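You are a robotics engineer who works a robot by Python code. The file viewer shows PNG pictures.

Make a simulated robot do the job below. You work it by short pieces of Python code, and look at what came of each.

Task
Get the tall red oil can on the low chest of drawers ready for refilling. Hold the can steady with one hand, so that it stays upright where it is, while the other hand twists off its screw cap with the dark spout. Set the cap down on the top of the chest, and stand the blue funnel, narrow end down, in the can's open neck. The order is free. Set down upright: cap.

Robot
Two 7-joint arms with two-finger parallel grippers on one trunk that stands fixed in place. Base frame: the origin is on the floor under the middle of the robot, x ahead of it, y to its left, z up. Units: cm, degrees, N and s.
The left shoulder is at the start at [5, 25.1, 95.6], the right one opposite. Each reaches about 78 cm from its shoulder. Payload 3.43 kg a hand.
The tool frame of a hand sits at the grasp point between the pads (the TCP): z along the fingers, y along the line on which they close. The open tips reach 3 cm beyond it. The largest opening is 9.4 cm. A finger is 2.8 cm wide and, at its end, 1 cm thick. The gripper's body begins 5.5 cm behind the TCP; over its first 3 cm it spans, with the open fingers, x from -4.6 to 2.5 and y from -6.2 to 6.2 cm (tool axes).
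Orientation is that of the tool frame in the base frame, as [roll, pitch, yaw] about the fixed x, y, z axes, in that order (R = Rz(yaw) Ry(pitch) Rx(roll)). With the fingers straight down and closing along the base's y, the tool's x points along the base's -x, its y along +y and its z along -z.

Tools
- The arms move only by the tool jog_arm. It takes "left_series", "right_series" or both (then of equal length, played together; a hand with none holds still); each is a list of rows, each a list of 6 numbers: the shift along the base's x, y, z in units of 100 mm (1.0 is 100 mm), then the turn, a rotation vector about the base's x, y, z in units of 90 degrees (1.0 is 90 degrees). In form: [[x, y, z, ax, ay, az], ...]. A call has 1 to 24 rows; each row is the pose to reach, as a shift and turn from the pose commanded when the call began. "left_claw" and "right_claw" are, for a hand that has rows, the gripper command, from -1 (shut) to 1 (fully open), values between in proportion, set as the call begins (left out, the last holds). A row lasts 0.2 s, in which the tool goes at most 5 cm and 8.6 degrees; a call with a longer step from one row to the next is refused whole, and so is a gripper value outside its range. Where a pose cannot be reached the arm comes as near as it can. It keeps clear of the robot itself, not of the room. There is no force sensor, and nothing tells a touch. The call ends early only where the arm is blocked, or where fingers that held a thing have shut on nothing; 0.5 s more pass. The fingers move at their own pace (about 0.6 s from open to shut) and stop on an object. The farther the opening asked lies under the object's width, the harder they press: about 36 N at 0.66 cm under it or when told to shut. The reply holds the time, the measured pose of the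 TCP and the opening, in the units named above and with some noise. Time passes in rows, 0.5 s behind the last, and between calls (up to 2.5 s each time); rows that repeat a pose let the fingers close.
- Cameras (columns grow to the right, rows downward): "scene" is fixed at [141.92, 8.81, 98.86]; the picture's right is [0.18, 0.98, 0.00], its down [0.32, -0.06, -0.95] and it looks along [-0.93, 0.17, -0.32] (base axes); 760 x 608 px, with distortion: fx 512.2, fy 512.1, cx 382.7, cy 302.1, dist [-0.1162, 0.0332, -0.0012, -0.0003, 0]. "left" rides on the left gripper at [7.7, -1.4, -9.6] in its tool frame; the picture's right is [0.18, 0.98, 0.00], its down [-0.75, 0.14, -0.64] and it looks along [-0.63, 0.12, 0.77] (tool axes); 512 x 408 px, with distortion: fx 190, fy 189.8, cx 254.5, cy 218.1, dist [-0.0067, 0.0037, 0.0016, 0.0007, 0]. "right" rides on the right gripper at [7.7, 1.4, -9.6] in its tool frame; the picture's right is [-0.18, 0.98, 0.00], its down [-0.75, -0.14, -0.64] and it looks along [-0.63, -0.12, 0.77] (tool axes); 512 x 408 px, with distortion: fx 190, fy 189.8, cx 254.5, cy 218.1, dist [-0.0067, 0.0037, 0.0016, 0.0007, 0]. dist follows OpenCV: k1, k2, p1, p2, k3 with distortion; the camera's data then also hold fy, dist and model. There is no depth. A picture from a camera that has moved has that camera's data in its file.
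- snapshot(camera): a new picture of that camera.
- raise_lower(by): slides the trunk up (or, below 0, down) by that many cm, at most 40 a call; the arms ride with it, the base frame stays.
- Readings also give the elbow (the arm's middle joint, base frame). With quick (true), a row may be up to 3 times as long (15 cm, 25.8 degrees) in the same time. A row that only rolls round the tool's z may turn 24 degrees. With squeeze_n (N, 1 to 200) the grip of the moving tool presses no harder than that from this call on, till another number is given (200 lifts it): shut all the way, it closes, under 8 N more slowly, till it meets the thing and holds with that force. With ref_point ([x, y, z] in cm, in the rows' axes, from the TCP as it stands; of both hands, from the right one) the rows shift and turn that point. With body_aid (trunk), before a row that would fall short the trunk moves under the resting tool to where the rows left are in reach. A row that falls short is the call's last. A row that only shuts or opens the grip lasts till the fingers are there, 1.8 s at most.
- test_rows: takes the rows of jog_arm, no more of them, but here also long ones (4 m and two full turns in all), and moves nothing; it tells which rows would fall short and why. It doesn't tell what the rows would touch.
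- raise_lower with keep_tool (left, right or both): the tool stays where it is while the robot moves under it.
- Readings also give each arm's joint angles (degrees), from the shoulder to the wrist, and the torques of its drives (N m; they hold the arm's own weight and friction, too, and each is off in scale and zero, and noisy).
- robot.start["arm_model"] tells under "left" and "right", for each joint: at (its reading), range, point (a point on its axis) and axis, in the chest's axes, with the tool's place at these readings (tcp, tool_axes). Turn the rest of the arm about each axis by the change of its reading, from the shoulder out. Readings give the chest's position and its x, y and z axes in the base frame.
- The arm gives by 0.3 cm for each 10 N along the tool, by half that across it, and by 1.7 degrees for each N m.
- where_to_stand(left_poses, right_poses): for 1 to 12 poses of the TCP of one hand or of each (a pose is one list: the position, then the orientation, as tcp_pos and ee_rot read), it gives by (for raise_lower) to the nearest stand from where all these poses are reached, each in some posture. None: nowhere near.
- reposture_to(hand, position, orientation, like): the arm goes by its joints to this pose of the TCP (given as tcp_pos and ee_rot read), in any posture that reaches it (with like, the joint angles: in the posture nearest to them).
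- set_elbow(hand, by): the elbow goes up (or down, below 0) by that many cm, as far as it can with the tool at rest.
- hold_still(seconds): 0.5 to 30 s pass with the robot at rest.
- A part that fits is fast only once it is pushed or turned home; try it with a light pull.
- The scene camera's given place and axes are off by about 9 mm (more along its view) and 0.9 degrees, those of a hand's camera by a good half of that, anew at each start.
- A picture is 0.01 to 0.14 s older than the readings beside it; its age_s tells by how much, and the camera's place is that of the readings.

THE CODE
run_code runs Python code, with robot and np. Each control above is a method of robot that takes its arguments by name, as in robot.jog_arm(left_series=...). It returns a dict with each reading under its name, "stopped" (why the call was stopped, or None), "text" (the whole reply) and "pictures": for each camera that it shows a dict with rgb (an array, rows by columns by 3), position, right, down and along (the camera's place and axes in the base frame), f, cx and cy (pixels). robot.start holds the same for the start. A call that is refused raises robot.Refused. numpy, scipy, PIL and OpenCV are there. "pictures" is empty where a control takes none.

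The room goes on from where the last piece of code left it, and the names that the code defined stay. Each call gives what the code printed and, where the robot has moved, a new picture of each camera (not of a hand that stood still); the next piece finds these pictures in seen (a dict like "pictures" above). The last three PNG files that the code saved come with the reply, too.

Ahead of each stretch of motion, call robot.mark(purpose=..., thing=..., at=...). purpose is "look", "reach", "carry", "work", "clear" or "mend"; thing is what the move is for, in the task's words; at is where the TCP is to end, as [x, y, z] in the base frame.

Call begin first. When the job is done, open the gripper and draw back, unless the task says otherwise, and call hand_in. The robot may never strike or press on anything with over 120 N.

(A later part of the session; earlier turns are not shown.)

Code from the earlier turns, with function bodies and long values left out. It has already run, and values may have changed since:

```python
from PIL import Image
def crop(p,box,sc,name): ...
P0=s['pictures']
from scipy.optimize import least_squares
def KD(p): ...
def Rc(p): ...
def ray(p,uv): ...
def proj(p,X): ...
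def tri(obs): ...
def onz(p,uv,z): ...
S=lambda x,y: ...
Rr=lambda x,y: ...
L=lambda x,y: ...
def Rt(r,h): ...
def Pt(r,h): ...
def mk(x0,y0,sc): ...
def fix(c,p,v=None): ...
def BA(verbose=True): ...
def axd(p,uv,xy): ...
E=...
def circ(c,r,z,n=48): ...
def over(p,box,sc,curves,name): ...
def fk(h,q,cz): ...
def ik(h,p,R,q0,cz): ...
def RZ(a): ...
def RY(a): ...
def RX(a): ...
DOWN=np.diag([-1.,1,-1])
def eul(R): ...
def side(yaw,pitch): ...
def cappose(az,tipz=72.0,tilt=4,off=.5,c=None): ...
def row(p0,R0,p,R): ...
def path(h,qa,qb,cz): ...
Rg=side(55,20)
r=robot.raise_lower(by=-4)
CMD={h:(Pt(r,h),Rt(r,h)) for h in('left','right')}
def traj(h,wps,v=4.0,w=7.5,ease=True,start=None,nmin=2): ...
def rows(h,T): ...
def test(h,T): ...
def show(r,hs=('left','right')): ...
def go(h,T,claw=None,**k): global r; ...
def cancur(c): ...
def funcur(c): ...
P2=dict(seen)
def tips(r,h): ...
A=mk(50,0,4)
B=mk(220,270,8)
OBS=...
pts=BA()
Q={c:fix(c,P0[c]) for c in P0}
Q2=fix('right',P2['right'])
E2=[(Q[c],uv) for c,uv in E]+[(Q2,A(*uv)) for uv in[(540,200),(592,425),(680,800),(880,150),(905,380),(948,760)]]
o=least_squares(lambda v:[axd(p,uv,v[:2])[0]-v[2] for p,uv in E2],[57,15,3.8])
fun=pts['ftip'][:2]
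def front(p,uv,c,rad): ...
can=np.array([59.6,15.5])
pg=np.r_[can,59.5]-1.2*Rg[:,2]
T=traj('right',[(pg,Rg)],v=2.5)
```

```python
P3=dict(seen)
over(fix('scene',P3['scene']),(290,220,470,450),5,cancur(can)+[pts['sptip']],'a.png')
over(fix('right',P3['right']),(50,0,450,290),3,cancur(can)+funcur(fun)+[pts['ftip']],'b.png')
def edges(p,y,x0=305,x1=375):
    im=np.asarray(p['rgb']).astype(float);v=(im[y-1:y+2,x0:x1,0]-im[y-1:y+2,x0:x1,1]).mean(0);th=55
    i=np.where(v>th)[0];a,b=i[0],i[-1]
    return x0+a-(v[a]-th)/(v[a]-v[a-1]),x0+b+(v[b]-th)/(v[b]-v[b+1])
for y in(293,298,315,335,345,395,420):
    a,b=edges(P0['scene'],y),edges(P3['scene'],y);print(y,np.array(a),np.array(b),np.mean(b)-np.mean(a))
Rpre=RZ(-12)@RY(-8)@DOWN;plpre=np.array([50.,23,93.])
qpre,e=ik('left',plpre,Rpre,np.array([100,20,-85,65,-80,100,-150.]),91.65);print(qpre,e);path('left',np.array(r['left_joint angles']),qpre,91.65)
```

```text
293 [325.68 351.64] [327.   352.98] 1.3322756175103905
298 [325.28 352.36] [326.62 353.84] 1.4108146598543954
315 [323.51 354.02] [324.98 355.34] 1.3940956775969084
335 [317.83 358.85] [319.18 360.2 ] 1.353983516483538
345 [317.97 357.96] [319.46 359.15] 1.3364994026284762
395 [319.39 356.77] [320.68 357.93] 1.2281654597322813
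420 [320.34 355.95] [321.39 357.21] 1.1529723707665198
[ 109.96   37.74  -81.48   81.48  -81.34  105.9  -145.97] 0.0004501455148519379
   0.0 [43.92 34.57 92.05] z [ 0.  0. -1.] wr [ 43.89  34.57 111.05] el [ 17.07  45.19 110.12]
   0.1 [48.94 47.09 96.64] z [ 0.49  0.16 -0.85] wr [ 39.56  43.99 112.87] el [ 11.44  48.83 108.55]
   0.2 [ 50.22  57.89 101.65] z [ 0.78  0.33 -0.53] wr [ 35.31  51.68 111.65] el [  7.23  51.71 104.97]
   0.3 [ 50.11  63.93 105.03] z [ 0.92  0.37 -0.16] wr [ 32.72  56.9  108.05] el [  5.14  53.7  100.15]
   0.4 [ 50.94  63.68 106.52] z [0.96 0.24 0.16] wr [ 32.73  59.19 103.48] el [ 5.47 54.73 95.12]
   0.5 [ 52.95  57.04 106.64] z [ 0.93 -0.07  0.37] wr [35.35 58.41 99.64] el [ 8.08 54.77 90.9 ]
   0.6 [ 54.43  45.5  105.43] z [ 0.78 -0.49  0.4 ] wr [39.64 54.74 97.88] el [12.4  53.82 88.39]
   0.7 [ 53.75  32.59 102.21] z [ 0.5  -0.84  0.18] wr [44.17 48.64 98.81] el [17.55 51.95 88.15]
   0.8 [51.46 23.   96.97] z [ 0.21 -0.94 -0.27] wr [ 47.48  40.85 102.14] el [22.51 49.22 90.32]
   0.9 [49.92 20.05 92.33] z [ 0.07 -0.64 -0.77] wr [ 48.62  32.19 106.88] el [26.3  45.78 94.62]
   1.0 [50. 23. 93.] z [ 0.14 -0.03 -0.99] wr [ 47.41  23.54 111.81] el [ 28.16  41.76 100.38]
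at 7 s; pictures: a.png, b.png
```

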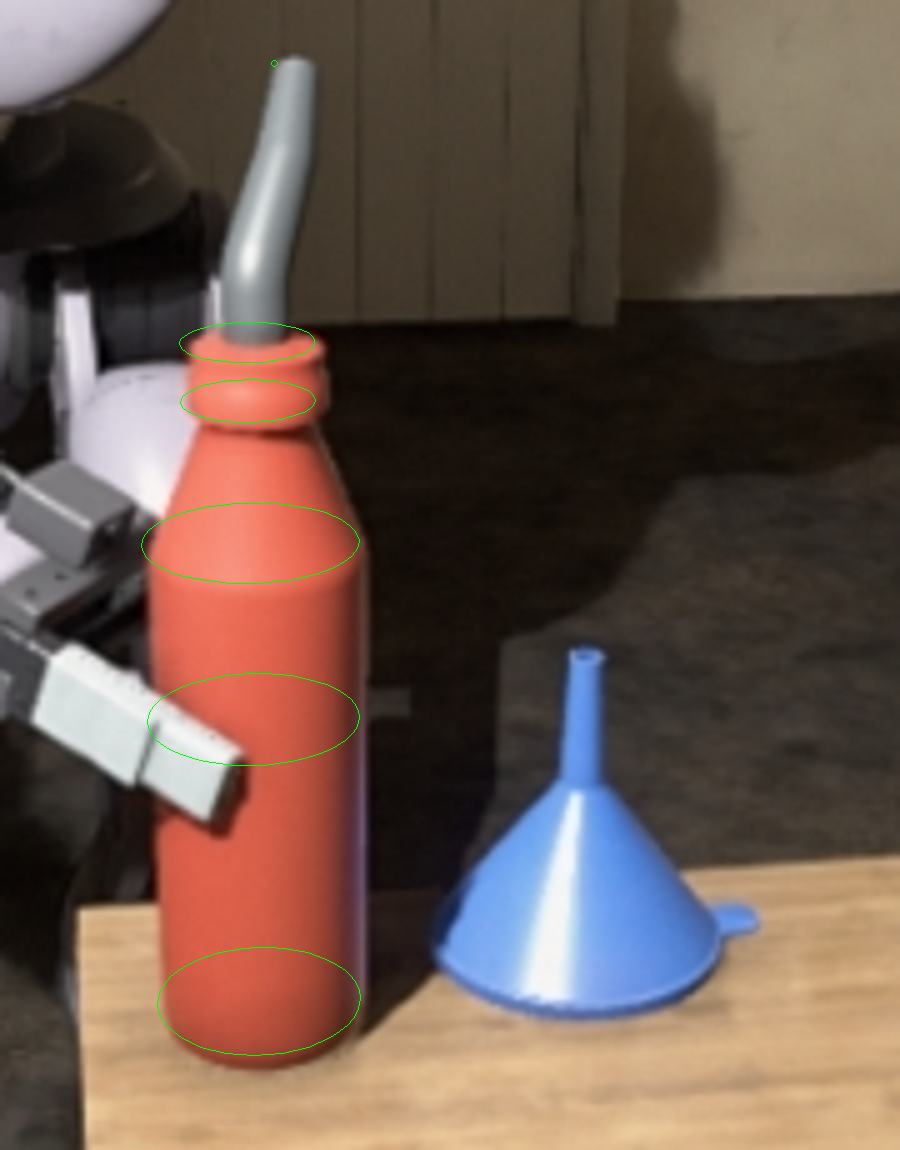

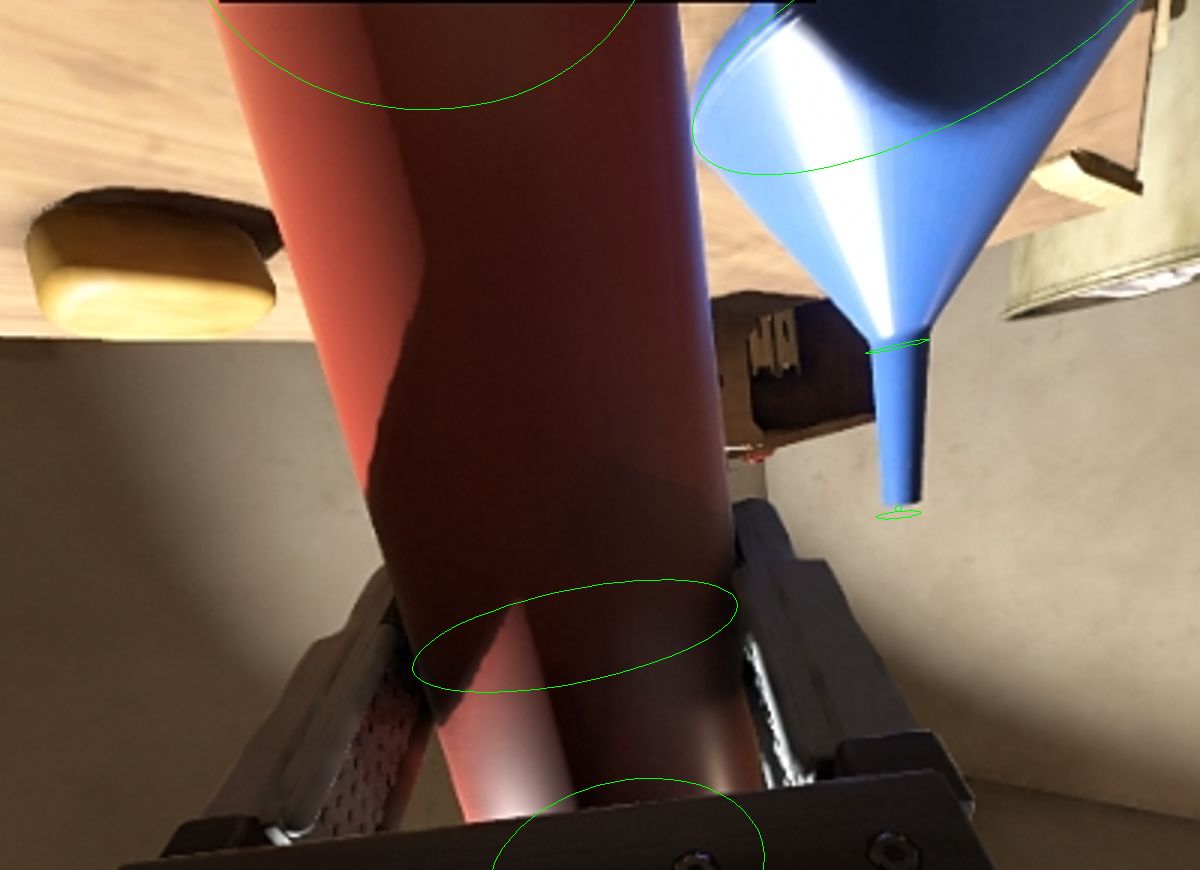

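```python
robot.mark(purpose='reach',thing='screw cap',at=[60.2,15.6,74.9])
try:
    r=robot.reposture_to(hand='left',position=[float(x) for x in plpre],orientation=[float(x) for x in eul(Rpre)],like=[float(x) for x in qpre])
    CMD['left']=(plpre,Rpre);show(r);print(r['text'])
except robot.Refused as e: print('refused',e)
```

```text
t 12.5 stopped None chest [0.05, 0.03, 91.6]
left [49.98, 22.99, 92.94] [179.9, 8.1, 167.9] w 9.39 err [-0.02 -0.01 -0.06] [ 0.08 -0.12 -0.09] 
   q [109.0, 37.7, -79.9, 81.5, -82.3, 106.8, -146.0] tau [17.45, -1.68, 6.12, 0.09, -0.2, -0.02, 0.11]
right [58.76, 14.47, 59.88] [-179.7, 70.0, -124.8] w 7.42 err [-0.19 -0.11 -0.03] [-0.06 -0.08 -0.08] 
   q [62.6, -6.0, -96.7, 41.9, -150.7, -3.0, -136.7] tau [14.34, -2.38, 6.8, 3.14, 0.09, -0.85, 0.01]
t: 12.5
left_tcp_pos: [49.98, 22.99, 92.94]
left_ee_rot: [179.9, 8.1, 167.9]
left_grip_width: 9.39
left_joint angles: [109.0, 37.7, -79.9, 81.5, -82.3, 106.8, -146.0]
left_joint torques: [17.45, -1.68, 6.12, 0.09, -0.2, -0.02, 0.11]
left_elbow: [28.25, 41.61, 99.84]
right_tcp_pos: [58.76, 14.47, 59.88]
right_ee_rot: [-179.7, 70.0, -124.8]
right_grip_width: 7.42
right_joint angles: [62.6, -6.0, -96.7, 41.9, -150.7, -3.0, -136.7]
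right_joint torques: [14.34, -2.38, 6.8, 3.14, 0.09, -0.85, 0.01]
right_elbow: [30.84, -20.05, 77.79]
trunk travel left (down, up): [-13.2, 30.0]
chest position: [0.05, 0.03, 91.6]
chest axes: [[1.0, 0.0, 0.0], [0.0, 1.0, 0.0], [0.0, 0.0, 1.0]]
at 13 s; pictures: scene, left
```

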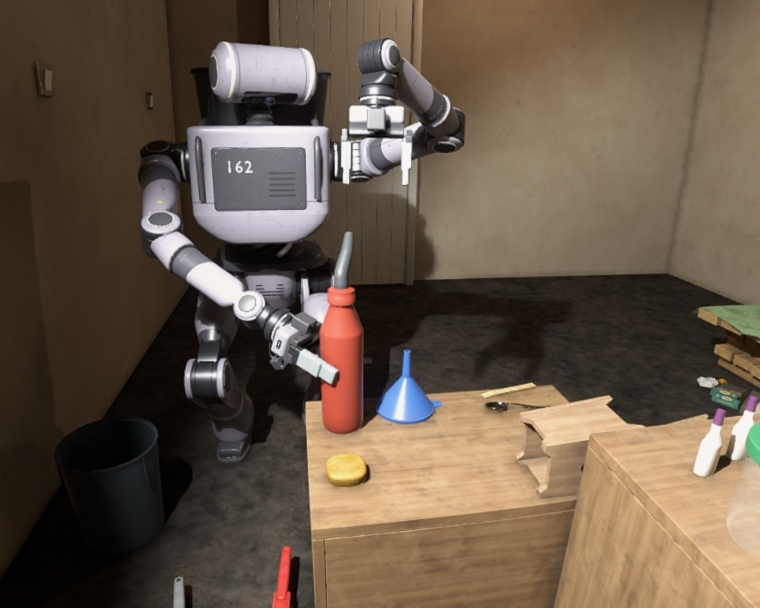

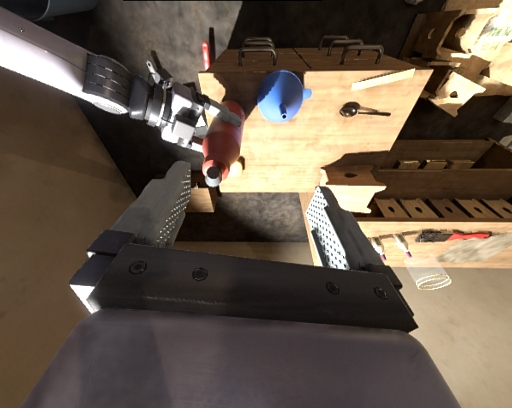

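```python
P4=dict(seen);r4=r
can=np.array([59.6,15.78])
over(fix('left',P4['left']),(170,50,330,200),7,cancur(can)+funcur(fun)+[pts['corner']],'a.png')
over(fix('scene',P4['scene']),(330,130,430,200),10,tips(r,'left'),'b.png')
for az in(165,168,172):
    pl,Rl=cappose(az,tipz=71.9)
    T=traj('left',[(np.array([55.5,17.2,86.5]),RZ(az-180)@DOWN),(pl+[-.3,0,4.5],Rl)])
    test('left',T+[(pl,Rl)])
    for tot in(320,330,340):
        rr=rows('left',T+[(pl,Rl)]+[cappose(az+a,tipz=71.9) for a in np.linspace(0,tot,12)[1:]])
        print(az,tot,robot.test_rows(left_series=rr)['text'])
for p,R in T: print(p,R[:,2])
```

```text
7 every row is in reach
165 320 left hand would fall short: row 14, 15, 16, 17, 18 (row 14: joint 7 at its end (1 is at the shoulder); short by 0.2 cm and 139.0 degrees; another posture of the arm reaches the last pose; with body_aid the robot looks for a place from which the rows are in reach)
165 330 left hand would fall short: row 14, 15, 16, 17, 18 (row 14: joint 7 at its end (1 is at the shoulder); short by 0.4 cm and 133.0 degrees; another posture of the arm reaches the last pose; with body_aid the robot looks for a place from which the rows are in reach)
165 340 left hand would fall short: row 13, 14, 15, 16, 17, 18 (row 13: joint 7 at its end (1 is at the shoulder); short by 0.2 cm and 158.0 degrees; another posture of the arm reaches the last pose; with body_aid the robot looks for a place from which the rows are in reach)
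7 every row is in reach
168 320 left hand would fall short: row 14, 15, 16, 17, 18 (row 14: joint 7 at its end (1 is at the shoulder); short by 0.2 cm and 136.0 degrees; another posture of the arm reaches the last pose; with body_aid the robot looks for a place from which the rows are in reach)
168 330 left hand would fall short: row 13, 14, 15, 16, 17, 18 (row 13: joint 7 at its end (1 is at the shoulder); short by 0.2 cm and 160.0 degrees; another posture of the arm reaches the last pose; with body_aid the robot looks for a place from which the rows are in reach)
168 340 left hand would fall short: row 13, 14, 15, 16, 17, 18 (row 13: joint 7 at its end (1 is at the shoulder); short by 0.2 cm and 155.0 degrees; another posture of the arm reaches the last pose; with body_aid the robot looks for a place from which the rows are in reach)
7 every row is in reach
172 320 left hand would fall short: row 14, 15, 16, 17, 18 (row 14: joint 7 at its end (1 is at the shoulder); short by 0.1 cm and 132.0 degrees; another posture of the arm reaches the last pose; with body_aid the robot looks for a place from which the rows are in reach)
172 330 left hand would fall short: row 13, 14, 15, 16, 17, 18 (row 13: joint 7 at its end (1 is at the shoulder); short by 0.2 cm and 156.0 degrees; another posture of the arm reaches the last pose; with body_aid the robot looks for a place from which the rows are in reach)
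172 340 left hand would fall short: row 13, 14, 15, 16, 17, 18 (row 13: joint 7 at its end (1 is at the shoulder); short by 0.2 cm and 151.0 degrees; another posture of the arm reaches the last pose; with body_aid the robot looks for a place from which the rows are in reach)
[51.02 21.59 91.97] [ 0.11 -0.02 -0.99]
[53.04 19.15 89.68] [ 0.06 -0.01 -1.  ]
[55.04 17.46 87.12] [ 0.01 -0.   -1.  ]
[57.04 16.46 84.28] [-0.02  0.   -1.  ]
[59.02 15.79 81.07] [-0.05  0.01 -1.  ]
[60.   15.68 79.36] [-0.07  0.01 -1.  ]
at 13 s; pictures: scene, a.png, b.png
```

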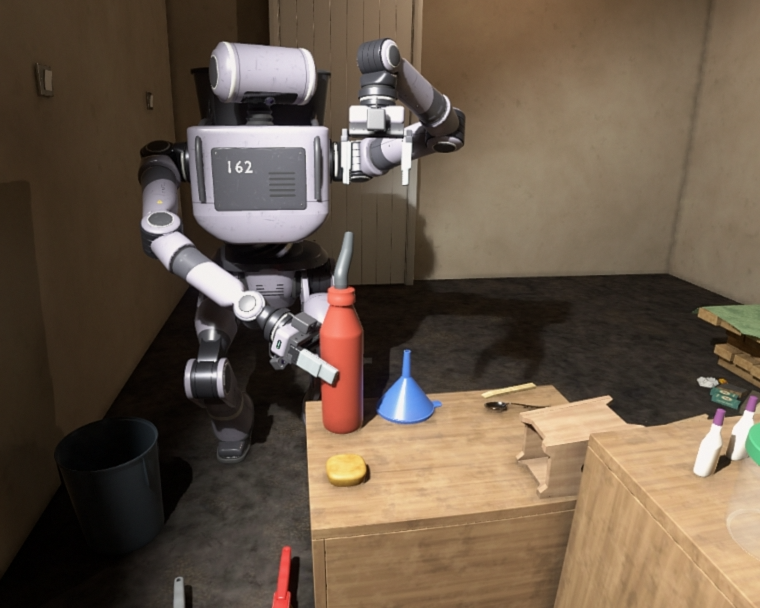

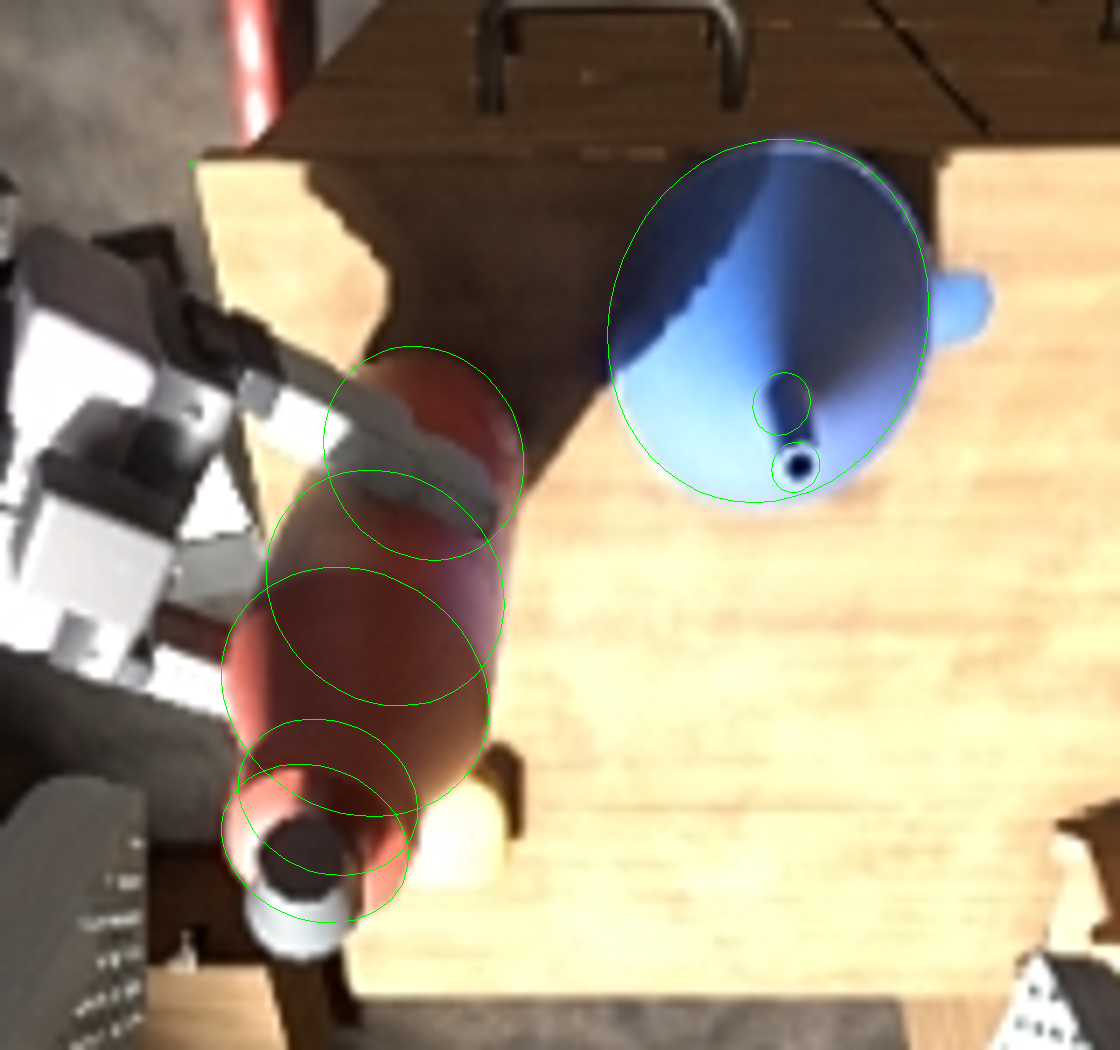

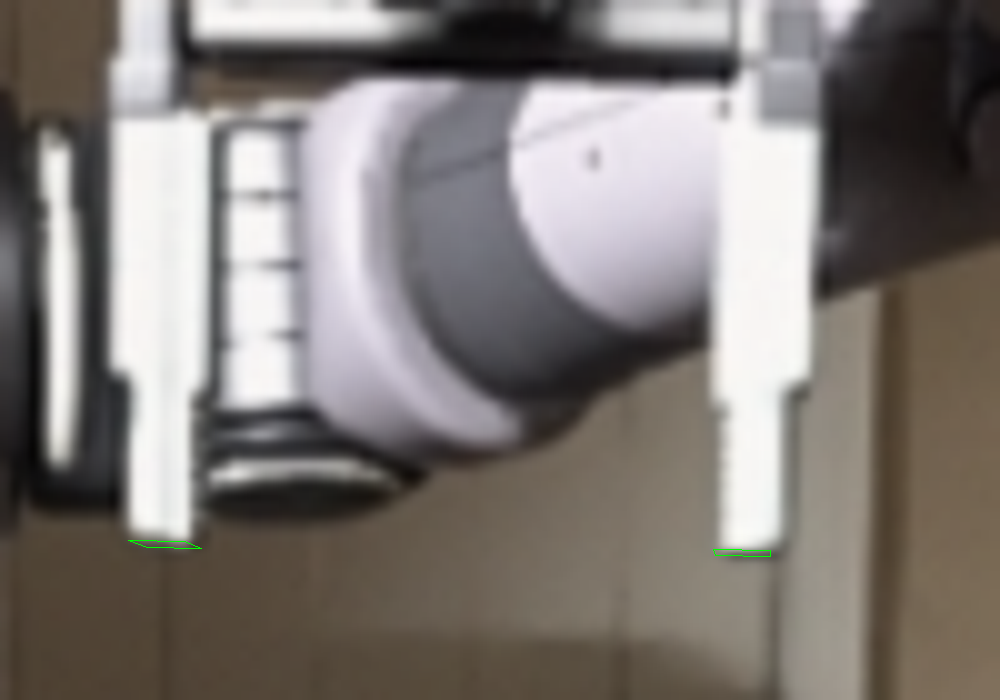

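```python
az0=166
pl,Rl=cappose(az0,tipz=71.9)
robot.mark(purpose='reach',thing='screw cap',at=[float(x) for x in pl])
T=traj('left',[(np.array([55.5,17.2,86.5]),RZ(az0-180)@DOWN),(pl+[0,0,3.0],Rl)])
go('left',T,claw=0.5)
P5={c:robot.snapshot(camera=c)['pictures'][c] for c in('left','scene')};r5=r
capc=lambda c:[circ(c,2.3,71.3),circ(c,2.3,73.45),circ(c,3.8,66.1)]
over(fix('left',P5['left']),(0,0,512,408),2,capc(can)+tips(r,'left'),'a.png')
over(fix('scene',P5['scene']),(295,200,395,330),9,tips(r,'left')+capc(can),'b.png')
```

```text
t 14.5 stopped None chest [0.0, -0.09, 91.76]
left [60.21, 15.73, 77.67] [-179.9, -3.9, 165.9] w 7.1 err [-0.08  0.12 -0.19] [-0.12 -0.07 -0.09] 
   q [95.5, 5.5, -91.9, 30.7, -85.3, 97.9, -168.7] tau [23.05, 0.8, 3.87, 0.84, -0.2, 0.06, 0.11]
right [58.77, 14.46, 59.88] [-179.7, 70.0, -124.8] w 7.42 err [-0.18 -0.12 -0.03] [-0.06 -0.08 -0.08] 
   q [62.5, -6.1, -96.7, 41.5, -150.7, -3.2, -136.7] tau [14.57, -2.59, 6.7, 3.17, 0.06, -0.84, -0.01]
["left joints allow a turn about the tool's z of: [0.0, -340.0]"]
at 15 s; pictures: scene, left, a.png, b.png
```

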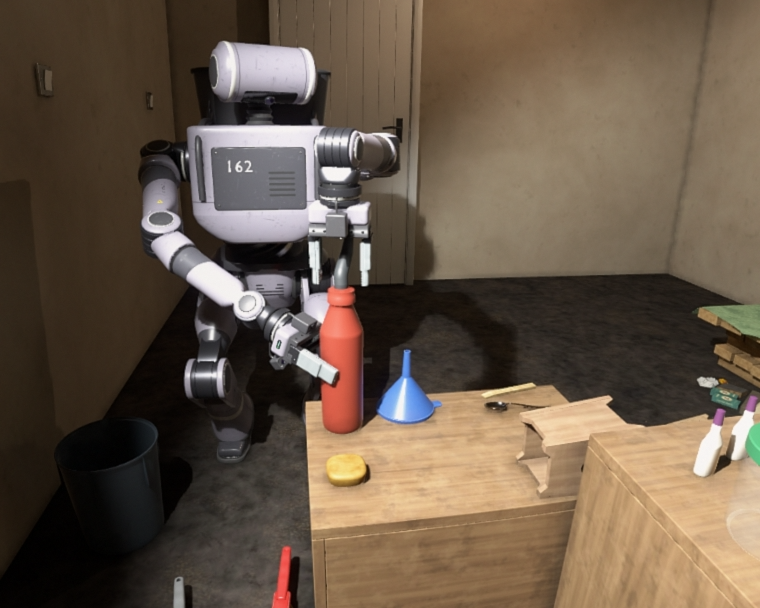

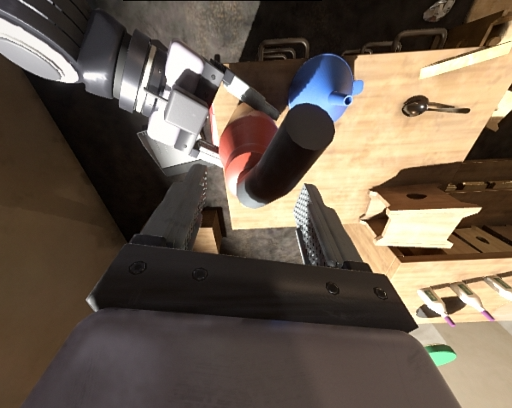

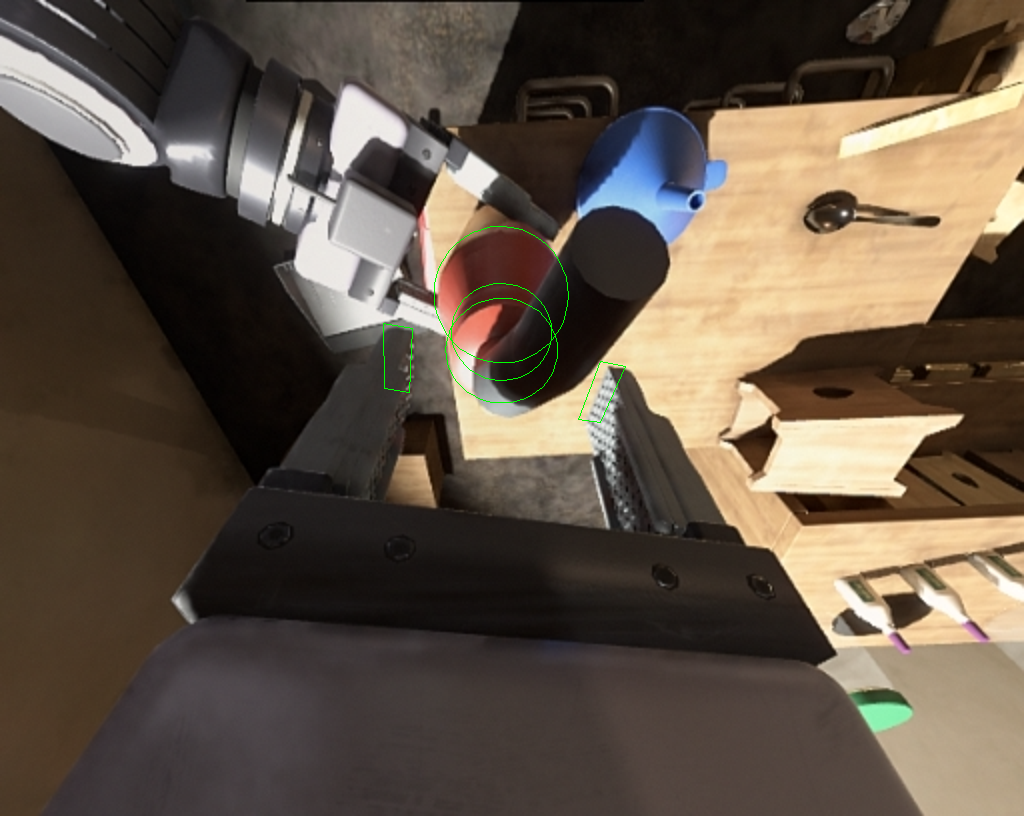

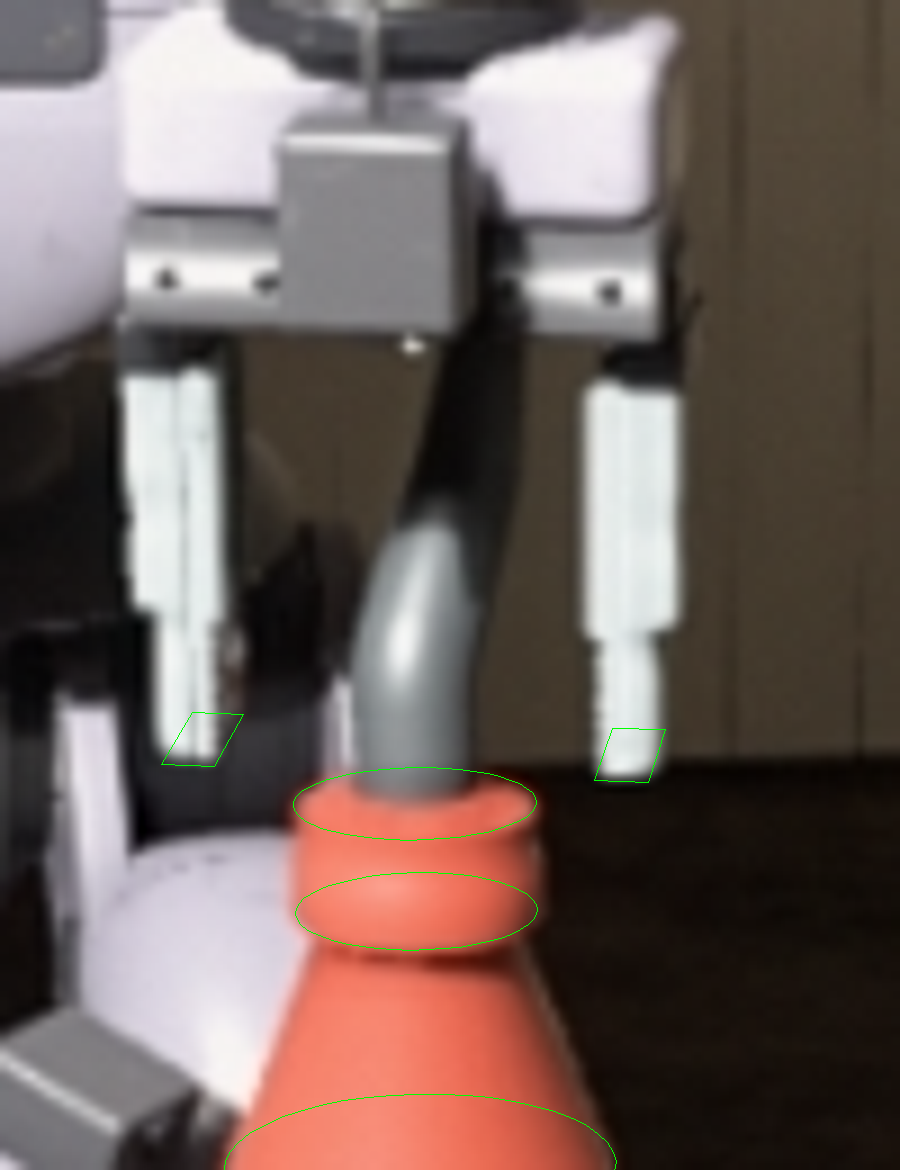

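```python
H=mk(0,0,2);A4=mk(170,50,7)
q5=fix('left',P5['left'])
sp,e=tri([(q5,H(620,252)),(fix('left',P4['left']),A4(303,858)),(fix('scene',P3['scene']),S(295,62))]);print(sp,e,np.linalg.norm(sp[:2]-can),np.degrees(np.arctan2(*(sp[:2]-can)[::-1])))
print('tip in tool at grip',Rl.T@(sp-pl))
u=(sp[:2]-can)/np.linalg.norm(sp[:2]-can)
cl=np.array([np.r_[can+u*a,z] for a,z in[(0.08,76.1),(.9,77.5),(2.15,78.9),(2.9,79.6),(3.3,80),(3.65,80.3),(5.1,81.45),(5.8,82.05)]])
ct=(cl-pl)@Rl;print(ct,np.hypot(ct[:,0]-2.3,ct[:,2]+5.5))
print('ftip',tri([(q5,H(696,201)),(fix('left',P4['left']),A4(799,466)),(fix('scene',P3['scene']),S(587,655)),(fix('right',P3['right']),mk(50,0,3)(902,502))]))
im=np.asarray(P5['left']['rgb']).astype(float);qq=dict(q5);qq['rgb']=255*(im/255)**.55
over(qq,(195,90,345,225),7,capc(can)+[cl],'a.png')
```

```text
[54.2  17.79 82.11] [array([-0.1 , -2.14]), array([-0.42,  0.51]), array([0.34, 0.19])] 5.759558565557816 159.53812871951504
tip in tool at grip [ 6.92  0.65 -6.79]
[[ 0.87  0.01 -1.18]
 [ 1.78  0.1  -2.52]
 [ 3.12  0.24 -3.83]
 [ 3.91  0.33 -4.48]
 [ 4.34  0.37 -4.85]
 [ 4.7   0.41 -5.13]
 [ 6.22  0.57 -6.17]
 [ 6.96  0.65 -6.72]] [4.55 3.02 1.86 1.91 2.14 2.43 3.98 4.82]
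ftip (array([55.79, 28.6 , 59.4 ]), [array([-0.62, -0.35]), array([ 0.09, -0.4 ]), array([0.53, 0.35]), array([-0.72,  1.22])])
at 15 s; pictures: a.png
```

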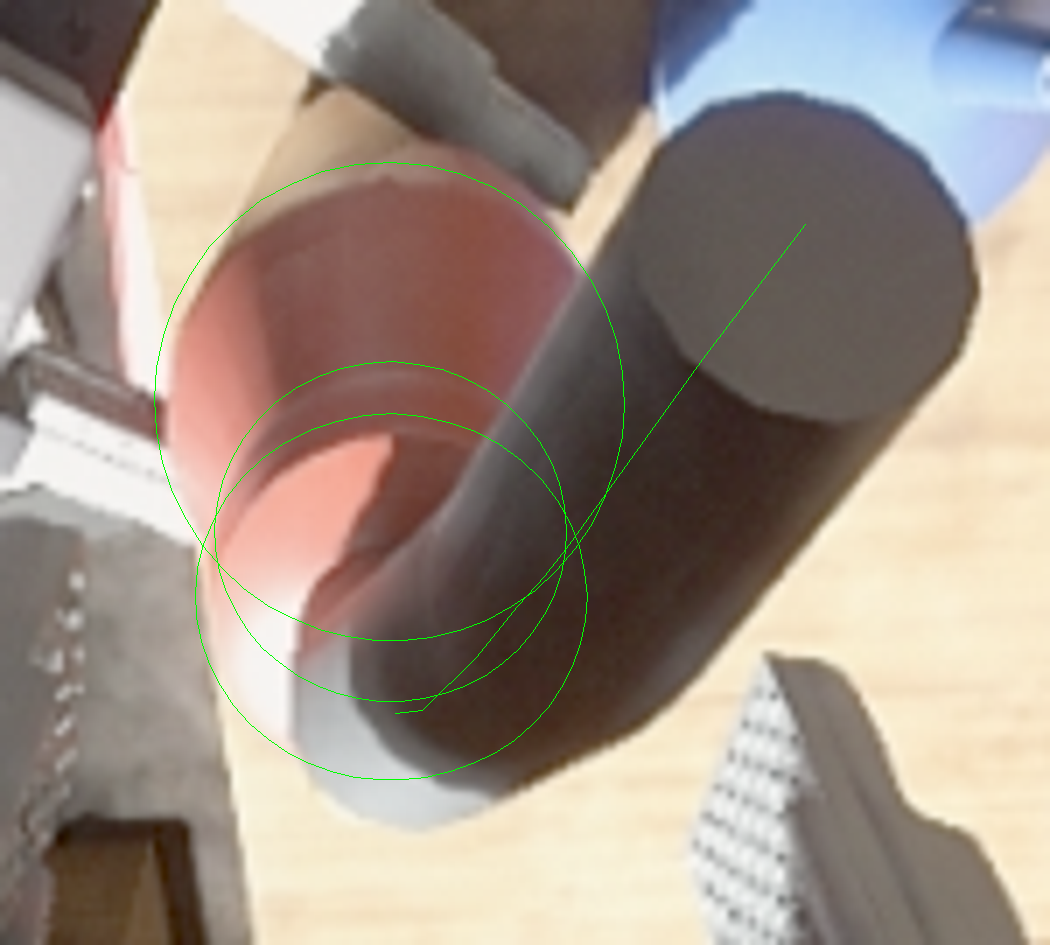

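```python
can=np.array([59.72,15.82]);tz=71.85
pl,Rl=cappose(az0,tipz=tz,off=.4)
robot.mark(purpose='reach',thing='screw cap',at=[float(x) for x in pl])
go('left',traj('left',[(pl,Rl)],v=1.6))
if r['stopped'] is None and np.linalg.norm(Pt(r,'left')-pl)<.4:
    go('left',[CMD['left']],claw=-1)
P6={c:robot.snapshot(camera=c)['pictures'][c] for c in('left','scene')};r6=r
over(fix('scene',P6['scene']),(295,220,395,340),9,tips(r,'left')+capc(can),'b.png')
```

```text
t 15.5 stopped None chest [0.0, -0.09, 91.76]
left [60.15, 15.79, 74.7] [179.9, -3.7, 165.9] w 7.1 err [-0.16  0.12 -0.11] [ 0.02 -0.32 -0.11] 
   q [92.8, 6.2, -92.4, 32.5, -86.0, 95.0, -167.7] tau [22.02, 0.83, 4.11, 0.82, -0.14, 0.1, 0.09]
right [58.77, 14.46, 59.88] [-179.7, 70.0, -124.8] w 7.42 err [-0.18 -0.12 -0.03] [-0.06 -0.08 -0.08] 
   q [62.5, -6.1, -96.7, 41.6, -150.7, -3.2, -136.7] tau [14.68, -3.33, 6.47, 2.29, 0.14, -0.89, -0.01]
["left joints allow a turn about the tool's z of: [0.0, -340.0]"]
t 16.9 stopped None chest [0.0, -0.09, 91.76]
left [60.15, 15.79, 74.7] [179.9, -3.7, 165.9] w 4.64 err [-0.16  0.12 -0.11] [ 0.02 -0.32 -0.11] 
   q [92.8, 6.2, -92.4, 32.5, -86.0, 95.0, -167.8] tau [22.66, 0.12, 4.13, 0.37, -0.19, 0.14, 0.05]
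right [58.76, 14.47, 59.88] [-179.7, 69.9, -124.8] w 7.42 err [-0.19 -0.11 -0.03] [-0.14 -0.03 -0.08] 
   q [62.6, -6.1, -96.8, 41.6, -150.7, -3.2, -136.7] tau [14.56, -2.26, 7.0, 2.99, 0.16, -0.8, 0.0]
["left joints allow a turn about the tool's z of: [0.0, -340.0]"]
at 17 s; pictures: scene, left, b.png
```

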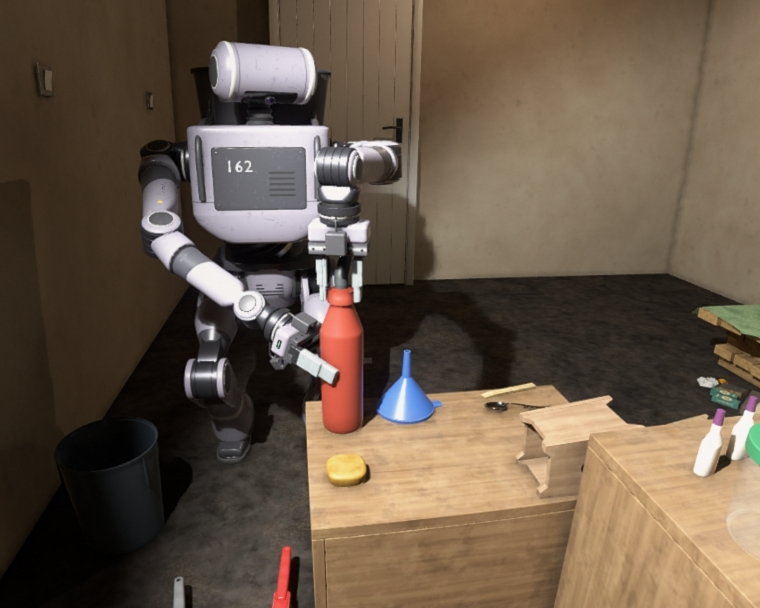

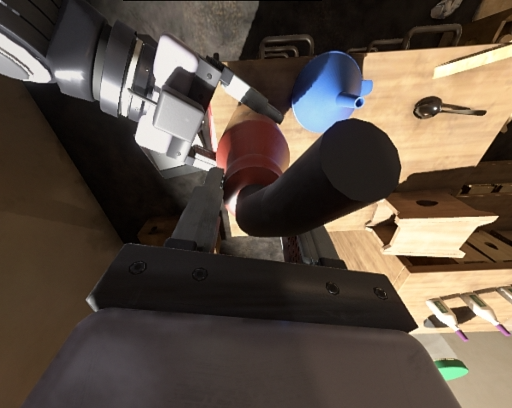

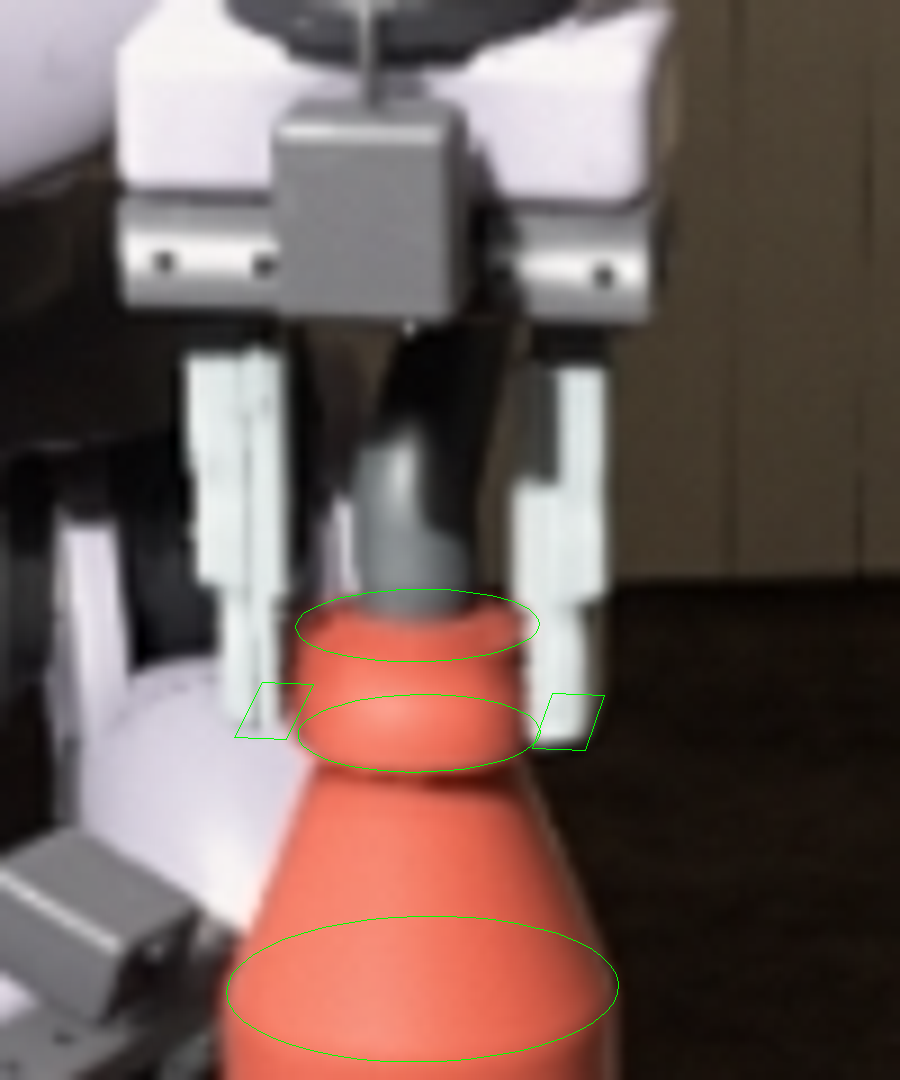

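```python
d0=Pt(r,'left')-np.r_[can,Pt(r,'left')[2]];pc0,Rc0=CMD['left']
def turnpose(a,dz): return pc0+RZ(a)@d0-d0+[0,0,dz],RZ(a)@Rc0
robot.mark(purpose='work',thing='screw cap',at=[float(x) for x in turnpose(170,.2)[0]])
angs=np.r_[3,8,np.linspace(15,170,20)]
T=[turnpose(a,.2*a/170) for a in angs]
go('left',T)
P7={c:robot.snapshot(camera=c)['pictures'][c] for c in('left','scene')};r7=r
over(fix('scene',P7['scene']),(295,220,395,340),9,tips(r,'left')+capc(can),'b.png')
for y in(315,335,345,395,420):
    a,b=edges(P3['scene'],y),edges(P7['scene'],y);print(y,np.mean(b)-np.mean(a))
```

```text
t 21.8 stopped None chest [0.02, -0.06, 91.61]
left [59.34, 15.88, 75.03] [-180.0, -3.5, -24.0] w 4.56 err [-0.12  0.07  0.02] [ 0.2   0.46 -0.  ] 
   q [95.6, 16.7, -96.7, 53.5, -83.5, 85.6, 12.5] tau [22.04, 0.53, 5.82, -0.05, -0.28, -0.54, 0.2]
right [59.15, 14.12, 60.01] [178.2, 69.5, -127.2] w 7.42 err [ 0.2  -0.46  0.1 ] [-0.04  0.8  -0.51] 
   q [63.3, -5.8, -97.7, 41.8, -149.9, -3.0, -135.6] tau [13.76, -4.48, 5.71, 4.74, -0.51, -1.35, -0.43]
["left joints allow a turn about the tool's z of: [180.0, -160.0]"]
315 -1.524555021528613
335 -1.2761200112934716
345 -1.2854044834308525
395 -1.0001008064515986
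420 -0.8960949004107874
at 22 s; pictures: scene, left, b.png
```

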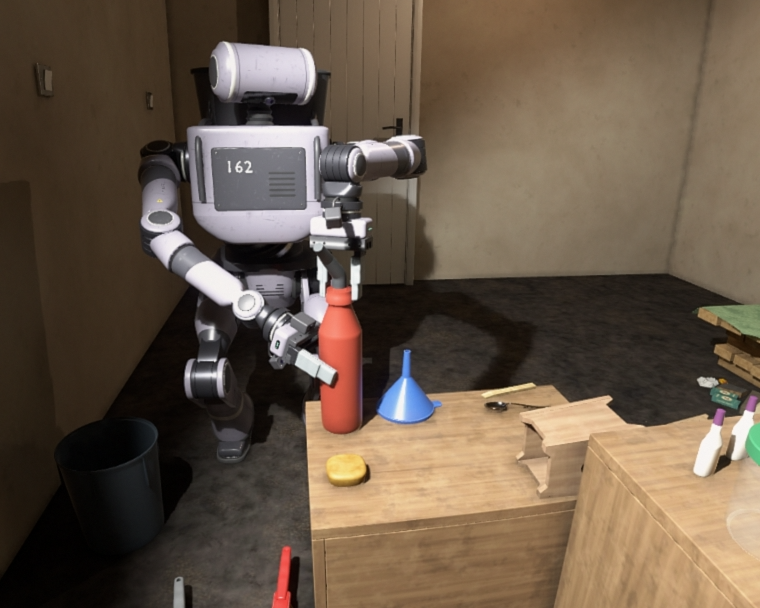

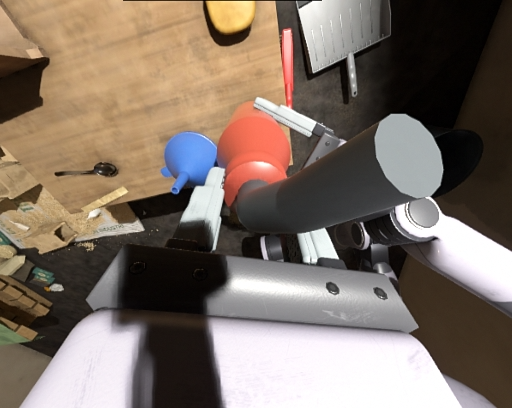

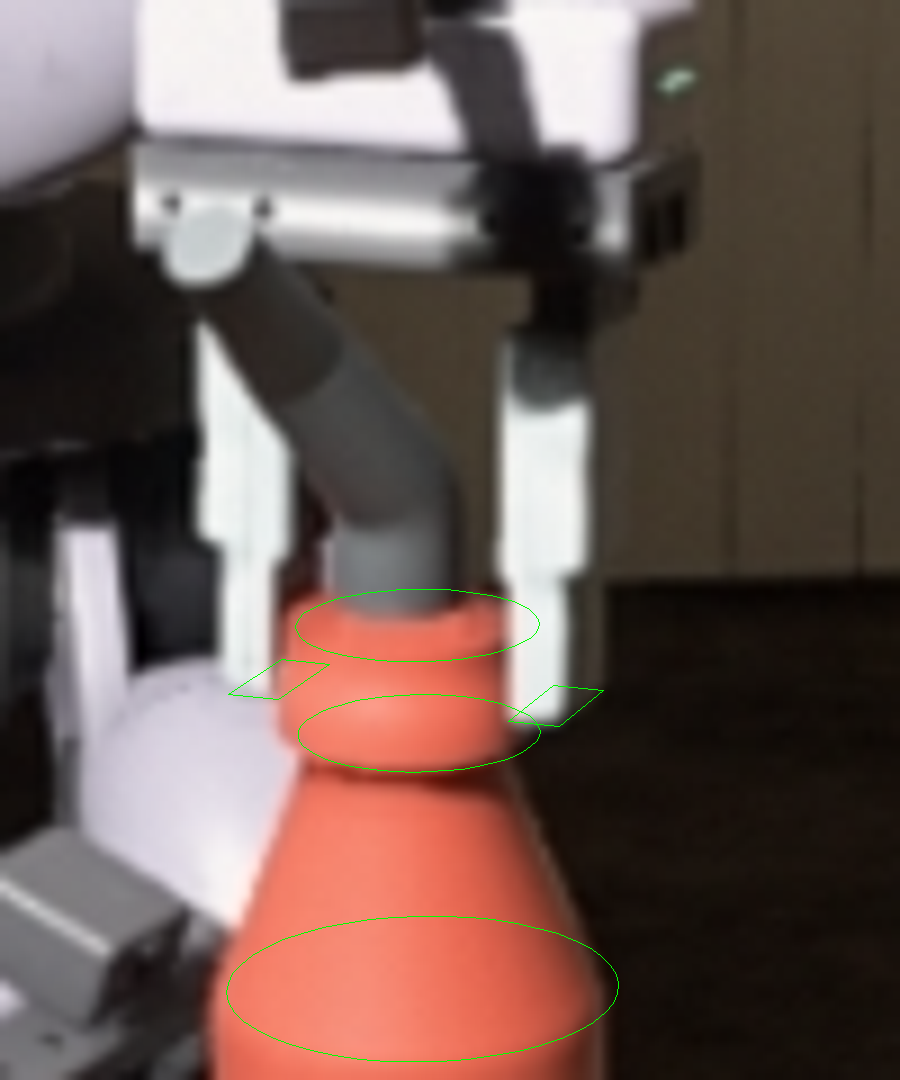

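```python
pc0,Rc0=CMD['left'];ux=np.r_[Rc0[:2,0]/np.linalg.norm(Rc0[:2,0]),0];d0=-0.8*ux
tot=165
angs=np.r_[4,np.linspace(11,tot-4,20),tot]
T=[(turnpose(a,.22*a/tot)[0]+np.array([-.4,.32,0])*min(1,a/40),turnpose(a,0)[1]) for a in angs]
tr=robot.test_rows(left_series=rows('left',T))['text'];print(tr)
if 'every row' in tr:
    robot.mark(purpose='work',thing='screw cap',at=[float(x) for x in T[-1][0]])
    go('left',T)
    P8={c:robot.snapshot(camera=c)['pictures'][c] for c in('left','scene')};r8=r
    over(fix('scene',P8['scene']),(295,220,395,340),9,tips(r,'left')+capc(can),'b.png')
    for y in(315,335,345,395,420):
        a,b=edges(P3['scene'],y),edges(P8['scene'],y);print(y,np.mean(b)-np.mean(a))
```

```text
every row is in reach
t 26.6 stopped None chest [0.03, -0.05, 91.61]
left [60.32, 15.25, 75.32] [179.7, -3.9, 141.2] w 4.56 err [-0.09 -0.05  0.09] [ 0.17 -0.27  0.18] 
   q [95.4, 4.6, -100.1, 31.9, -79.9, 93.4, 167.9] tau [22.05, 0.9, 3.86, -0.05, -0.15, 0.04, 0.11]
right [58.82, 14.37, 59.93] [-179.8, 70.0, -124.8] w 7.42 err [-0.13 -0.21  0.02] [-0.04 -0.06  0.01] 
   q [62.7, -5.9, -96.8, 42.1, -150.6, -2.8, -136.6] tau [14.02, -2.52, 5.97, 3.0, 0.19, -0.92, 0.08]
["left joints allow a turn about the tool's z of: [340.0, 0.0]"]
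315 -0.22081114639308907
335 -0.13207048943758082
345 -0.06288416075653913
395 0.1317210412872214
420 0.07058823529411029
at 27 s; pictures: scene, left, b.png
```

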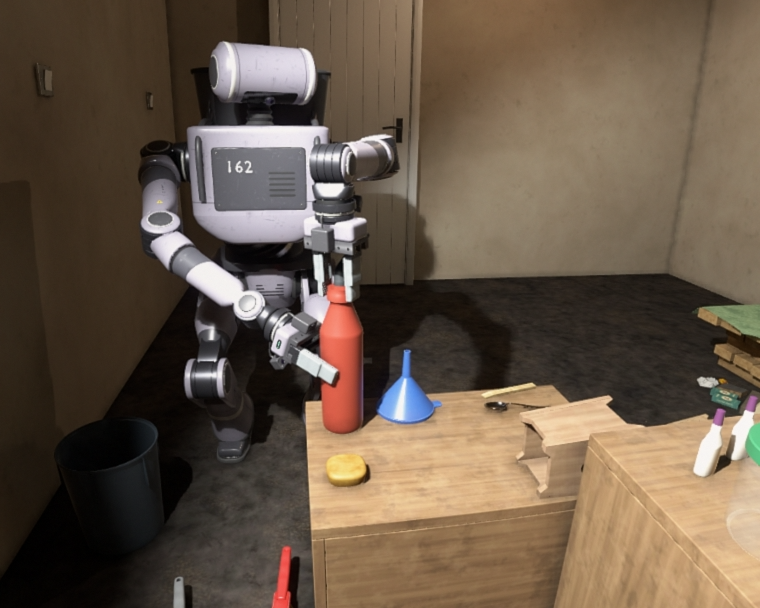

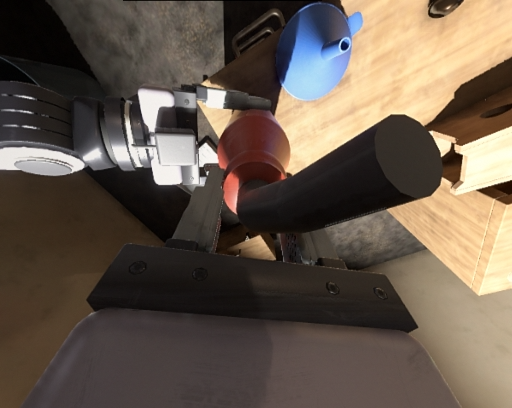

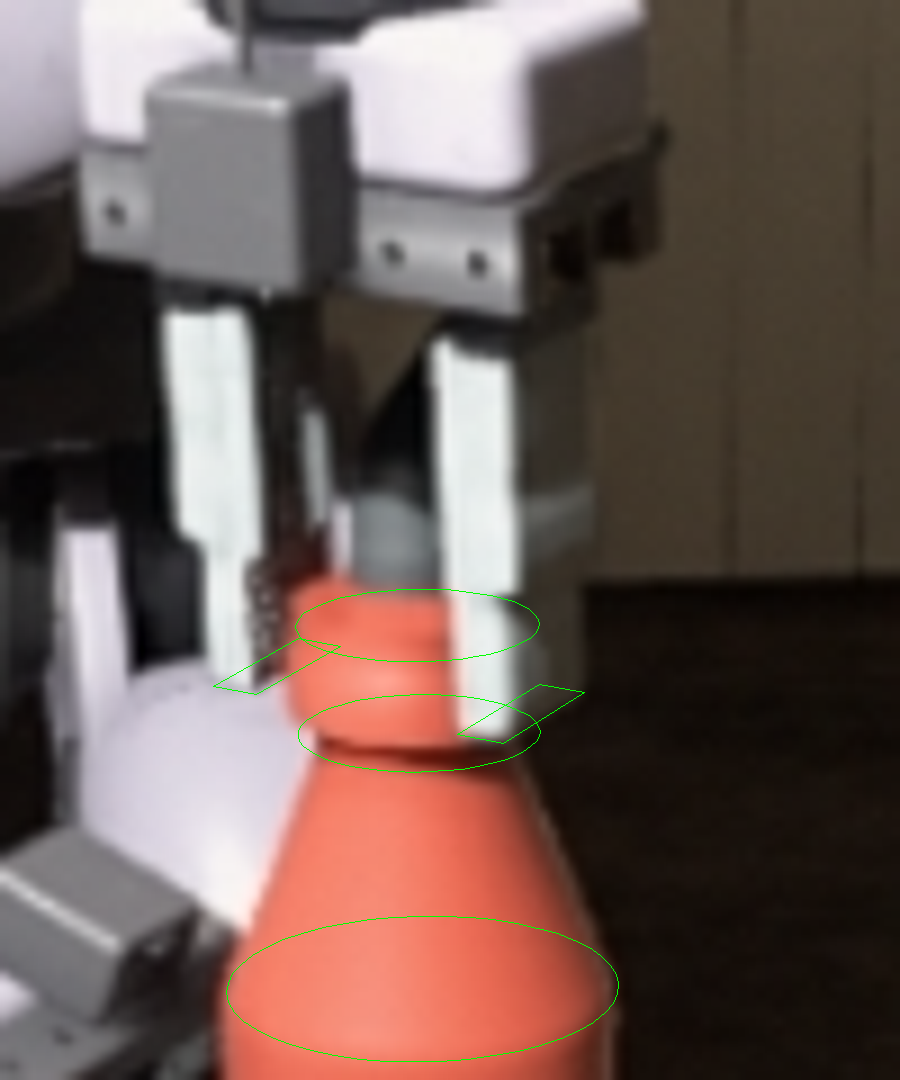

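```python
p,R=CMD['left']
robot.mark(purpose='work',thing='screw cap',at=[float(x) for x in p+[0,0,.6]])
go('left',[(p+[0,0,.3],R),(p+[0,0,.6],R)])
P9={c:robot.snapshot(camera=c)['pictures'][c] for c in('left','scene')};r9=r
a=[np.asarray(P['scene']['rgb'])[270:440,305:380] for P in(P6,P8,P9)]
Image.fromarray(np.hstack(a).astype('uint8')).resize((225*6,170*6),Image.BICUBIC).save('a.png')
```

```text
t 27.2 stopped None chest [0.02, -0.05, 91.61]
left [60.33, 15.31, 75.88] [179.9, -4.1, 141.2] w 4.56 err [-0.08  0.01  0.05] [0.14 0.02 0.19] 
   q [96.0, 4.6, -100.0, 31.6, -79.8, 94.0, 167.6] tau [22.45, -0.28, 3.92, -0.72, -0.15, 0.17, -0.05]
right [58.83, 14.37, 59.93] [-179.8, 70.0, -124.8] w 7.42 err [-0.12 -0.21  0.02] [-0.04 -0.06  0.01] 
   q [62.7, -5.9, -96.8, 42.0, -150.6, -2.9, -136.6] tau [14.74, -2.95, 5.85, 2.89, 0.14, -0.77, 0.0]
["left joints allow a turn about the tool's z of: [340.0, 0.0]"]
at 27 s; pictures: scene, left, a.png
```

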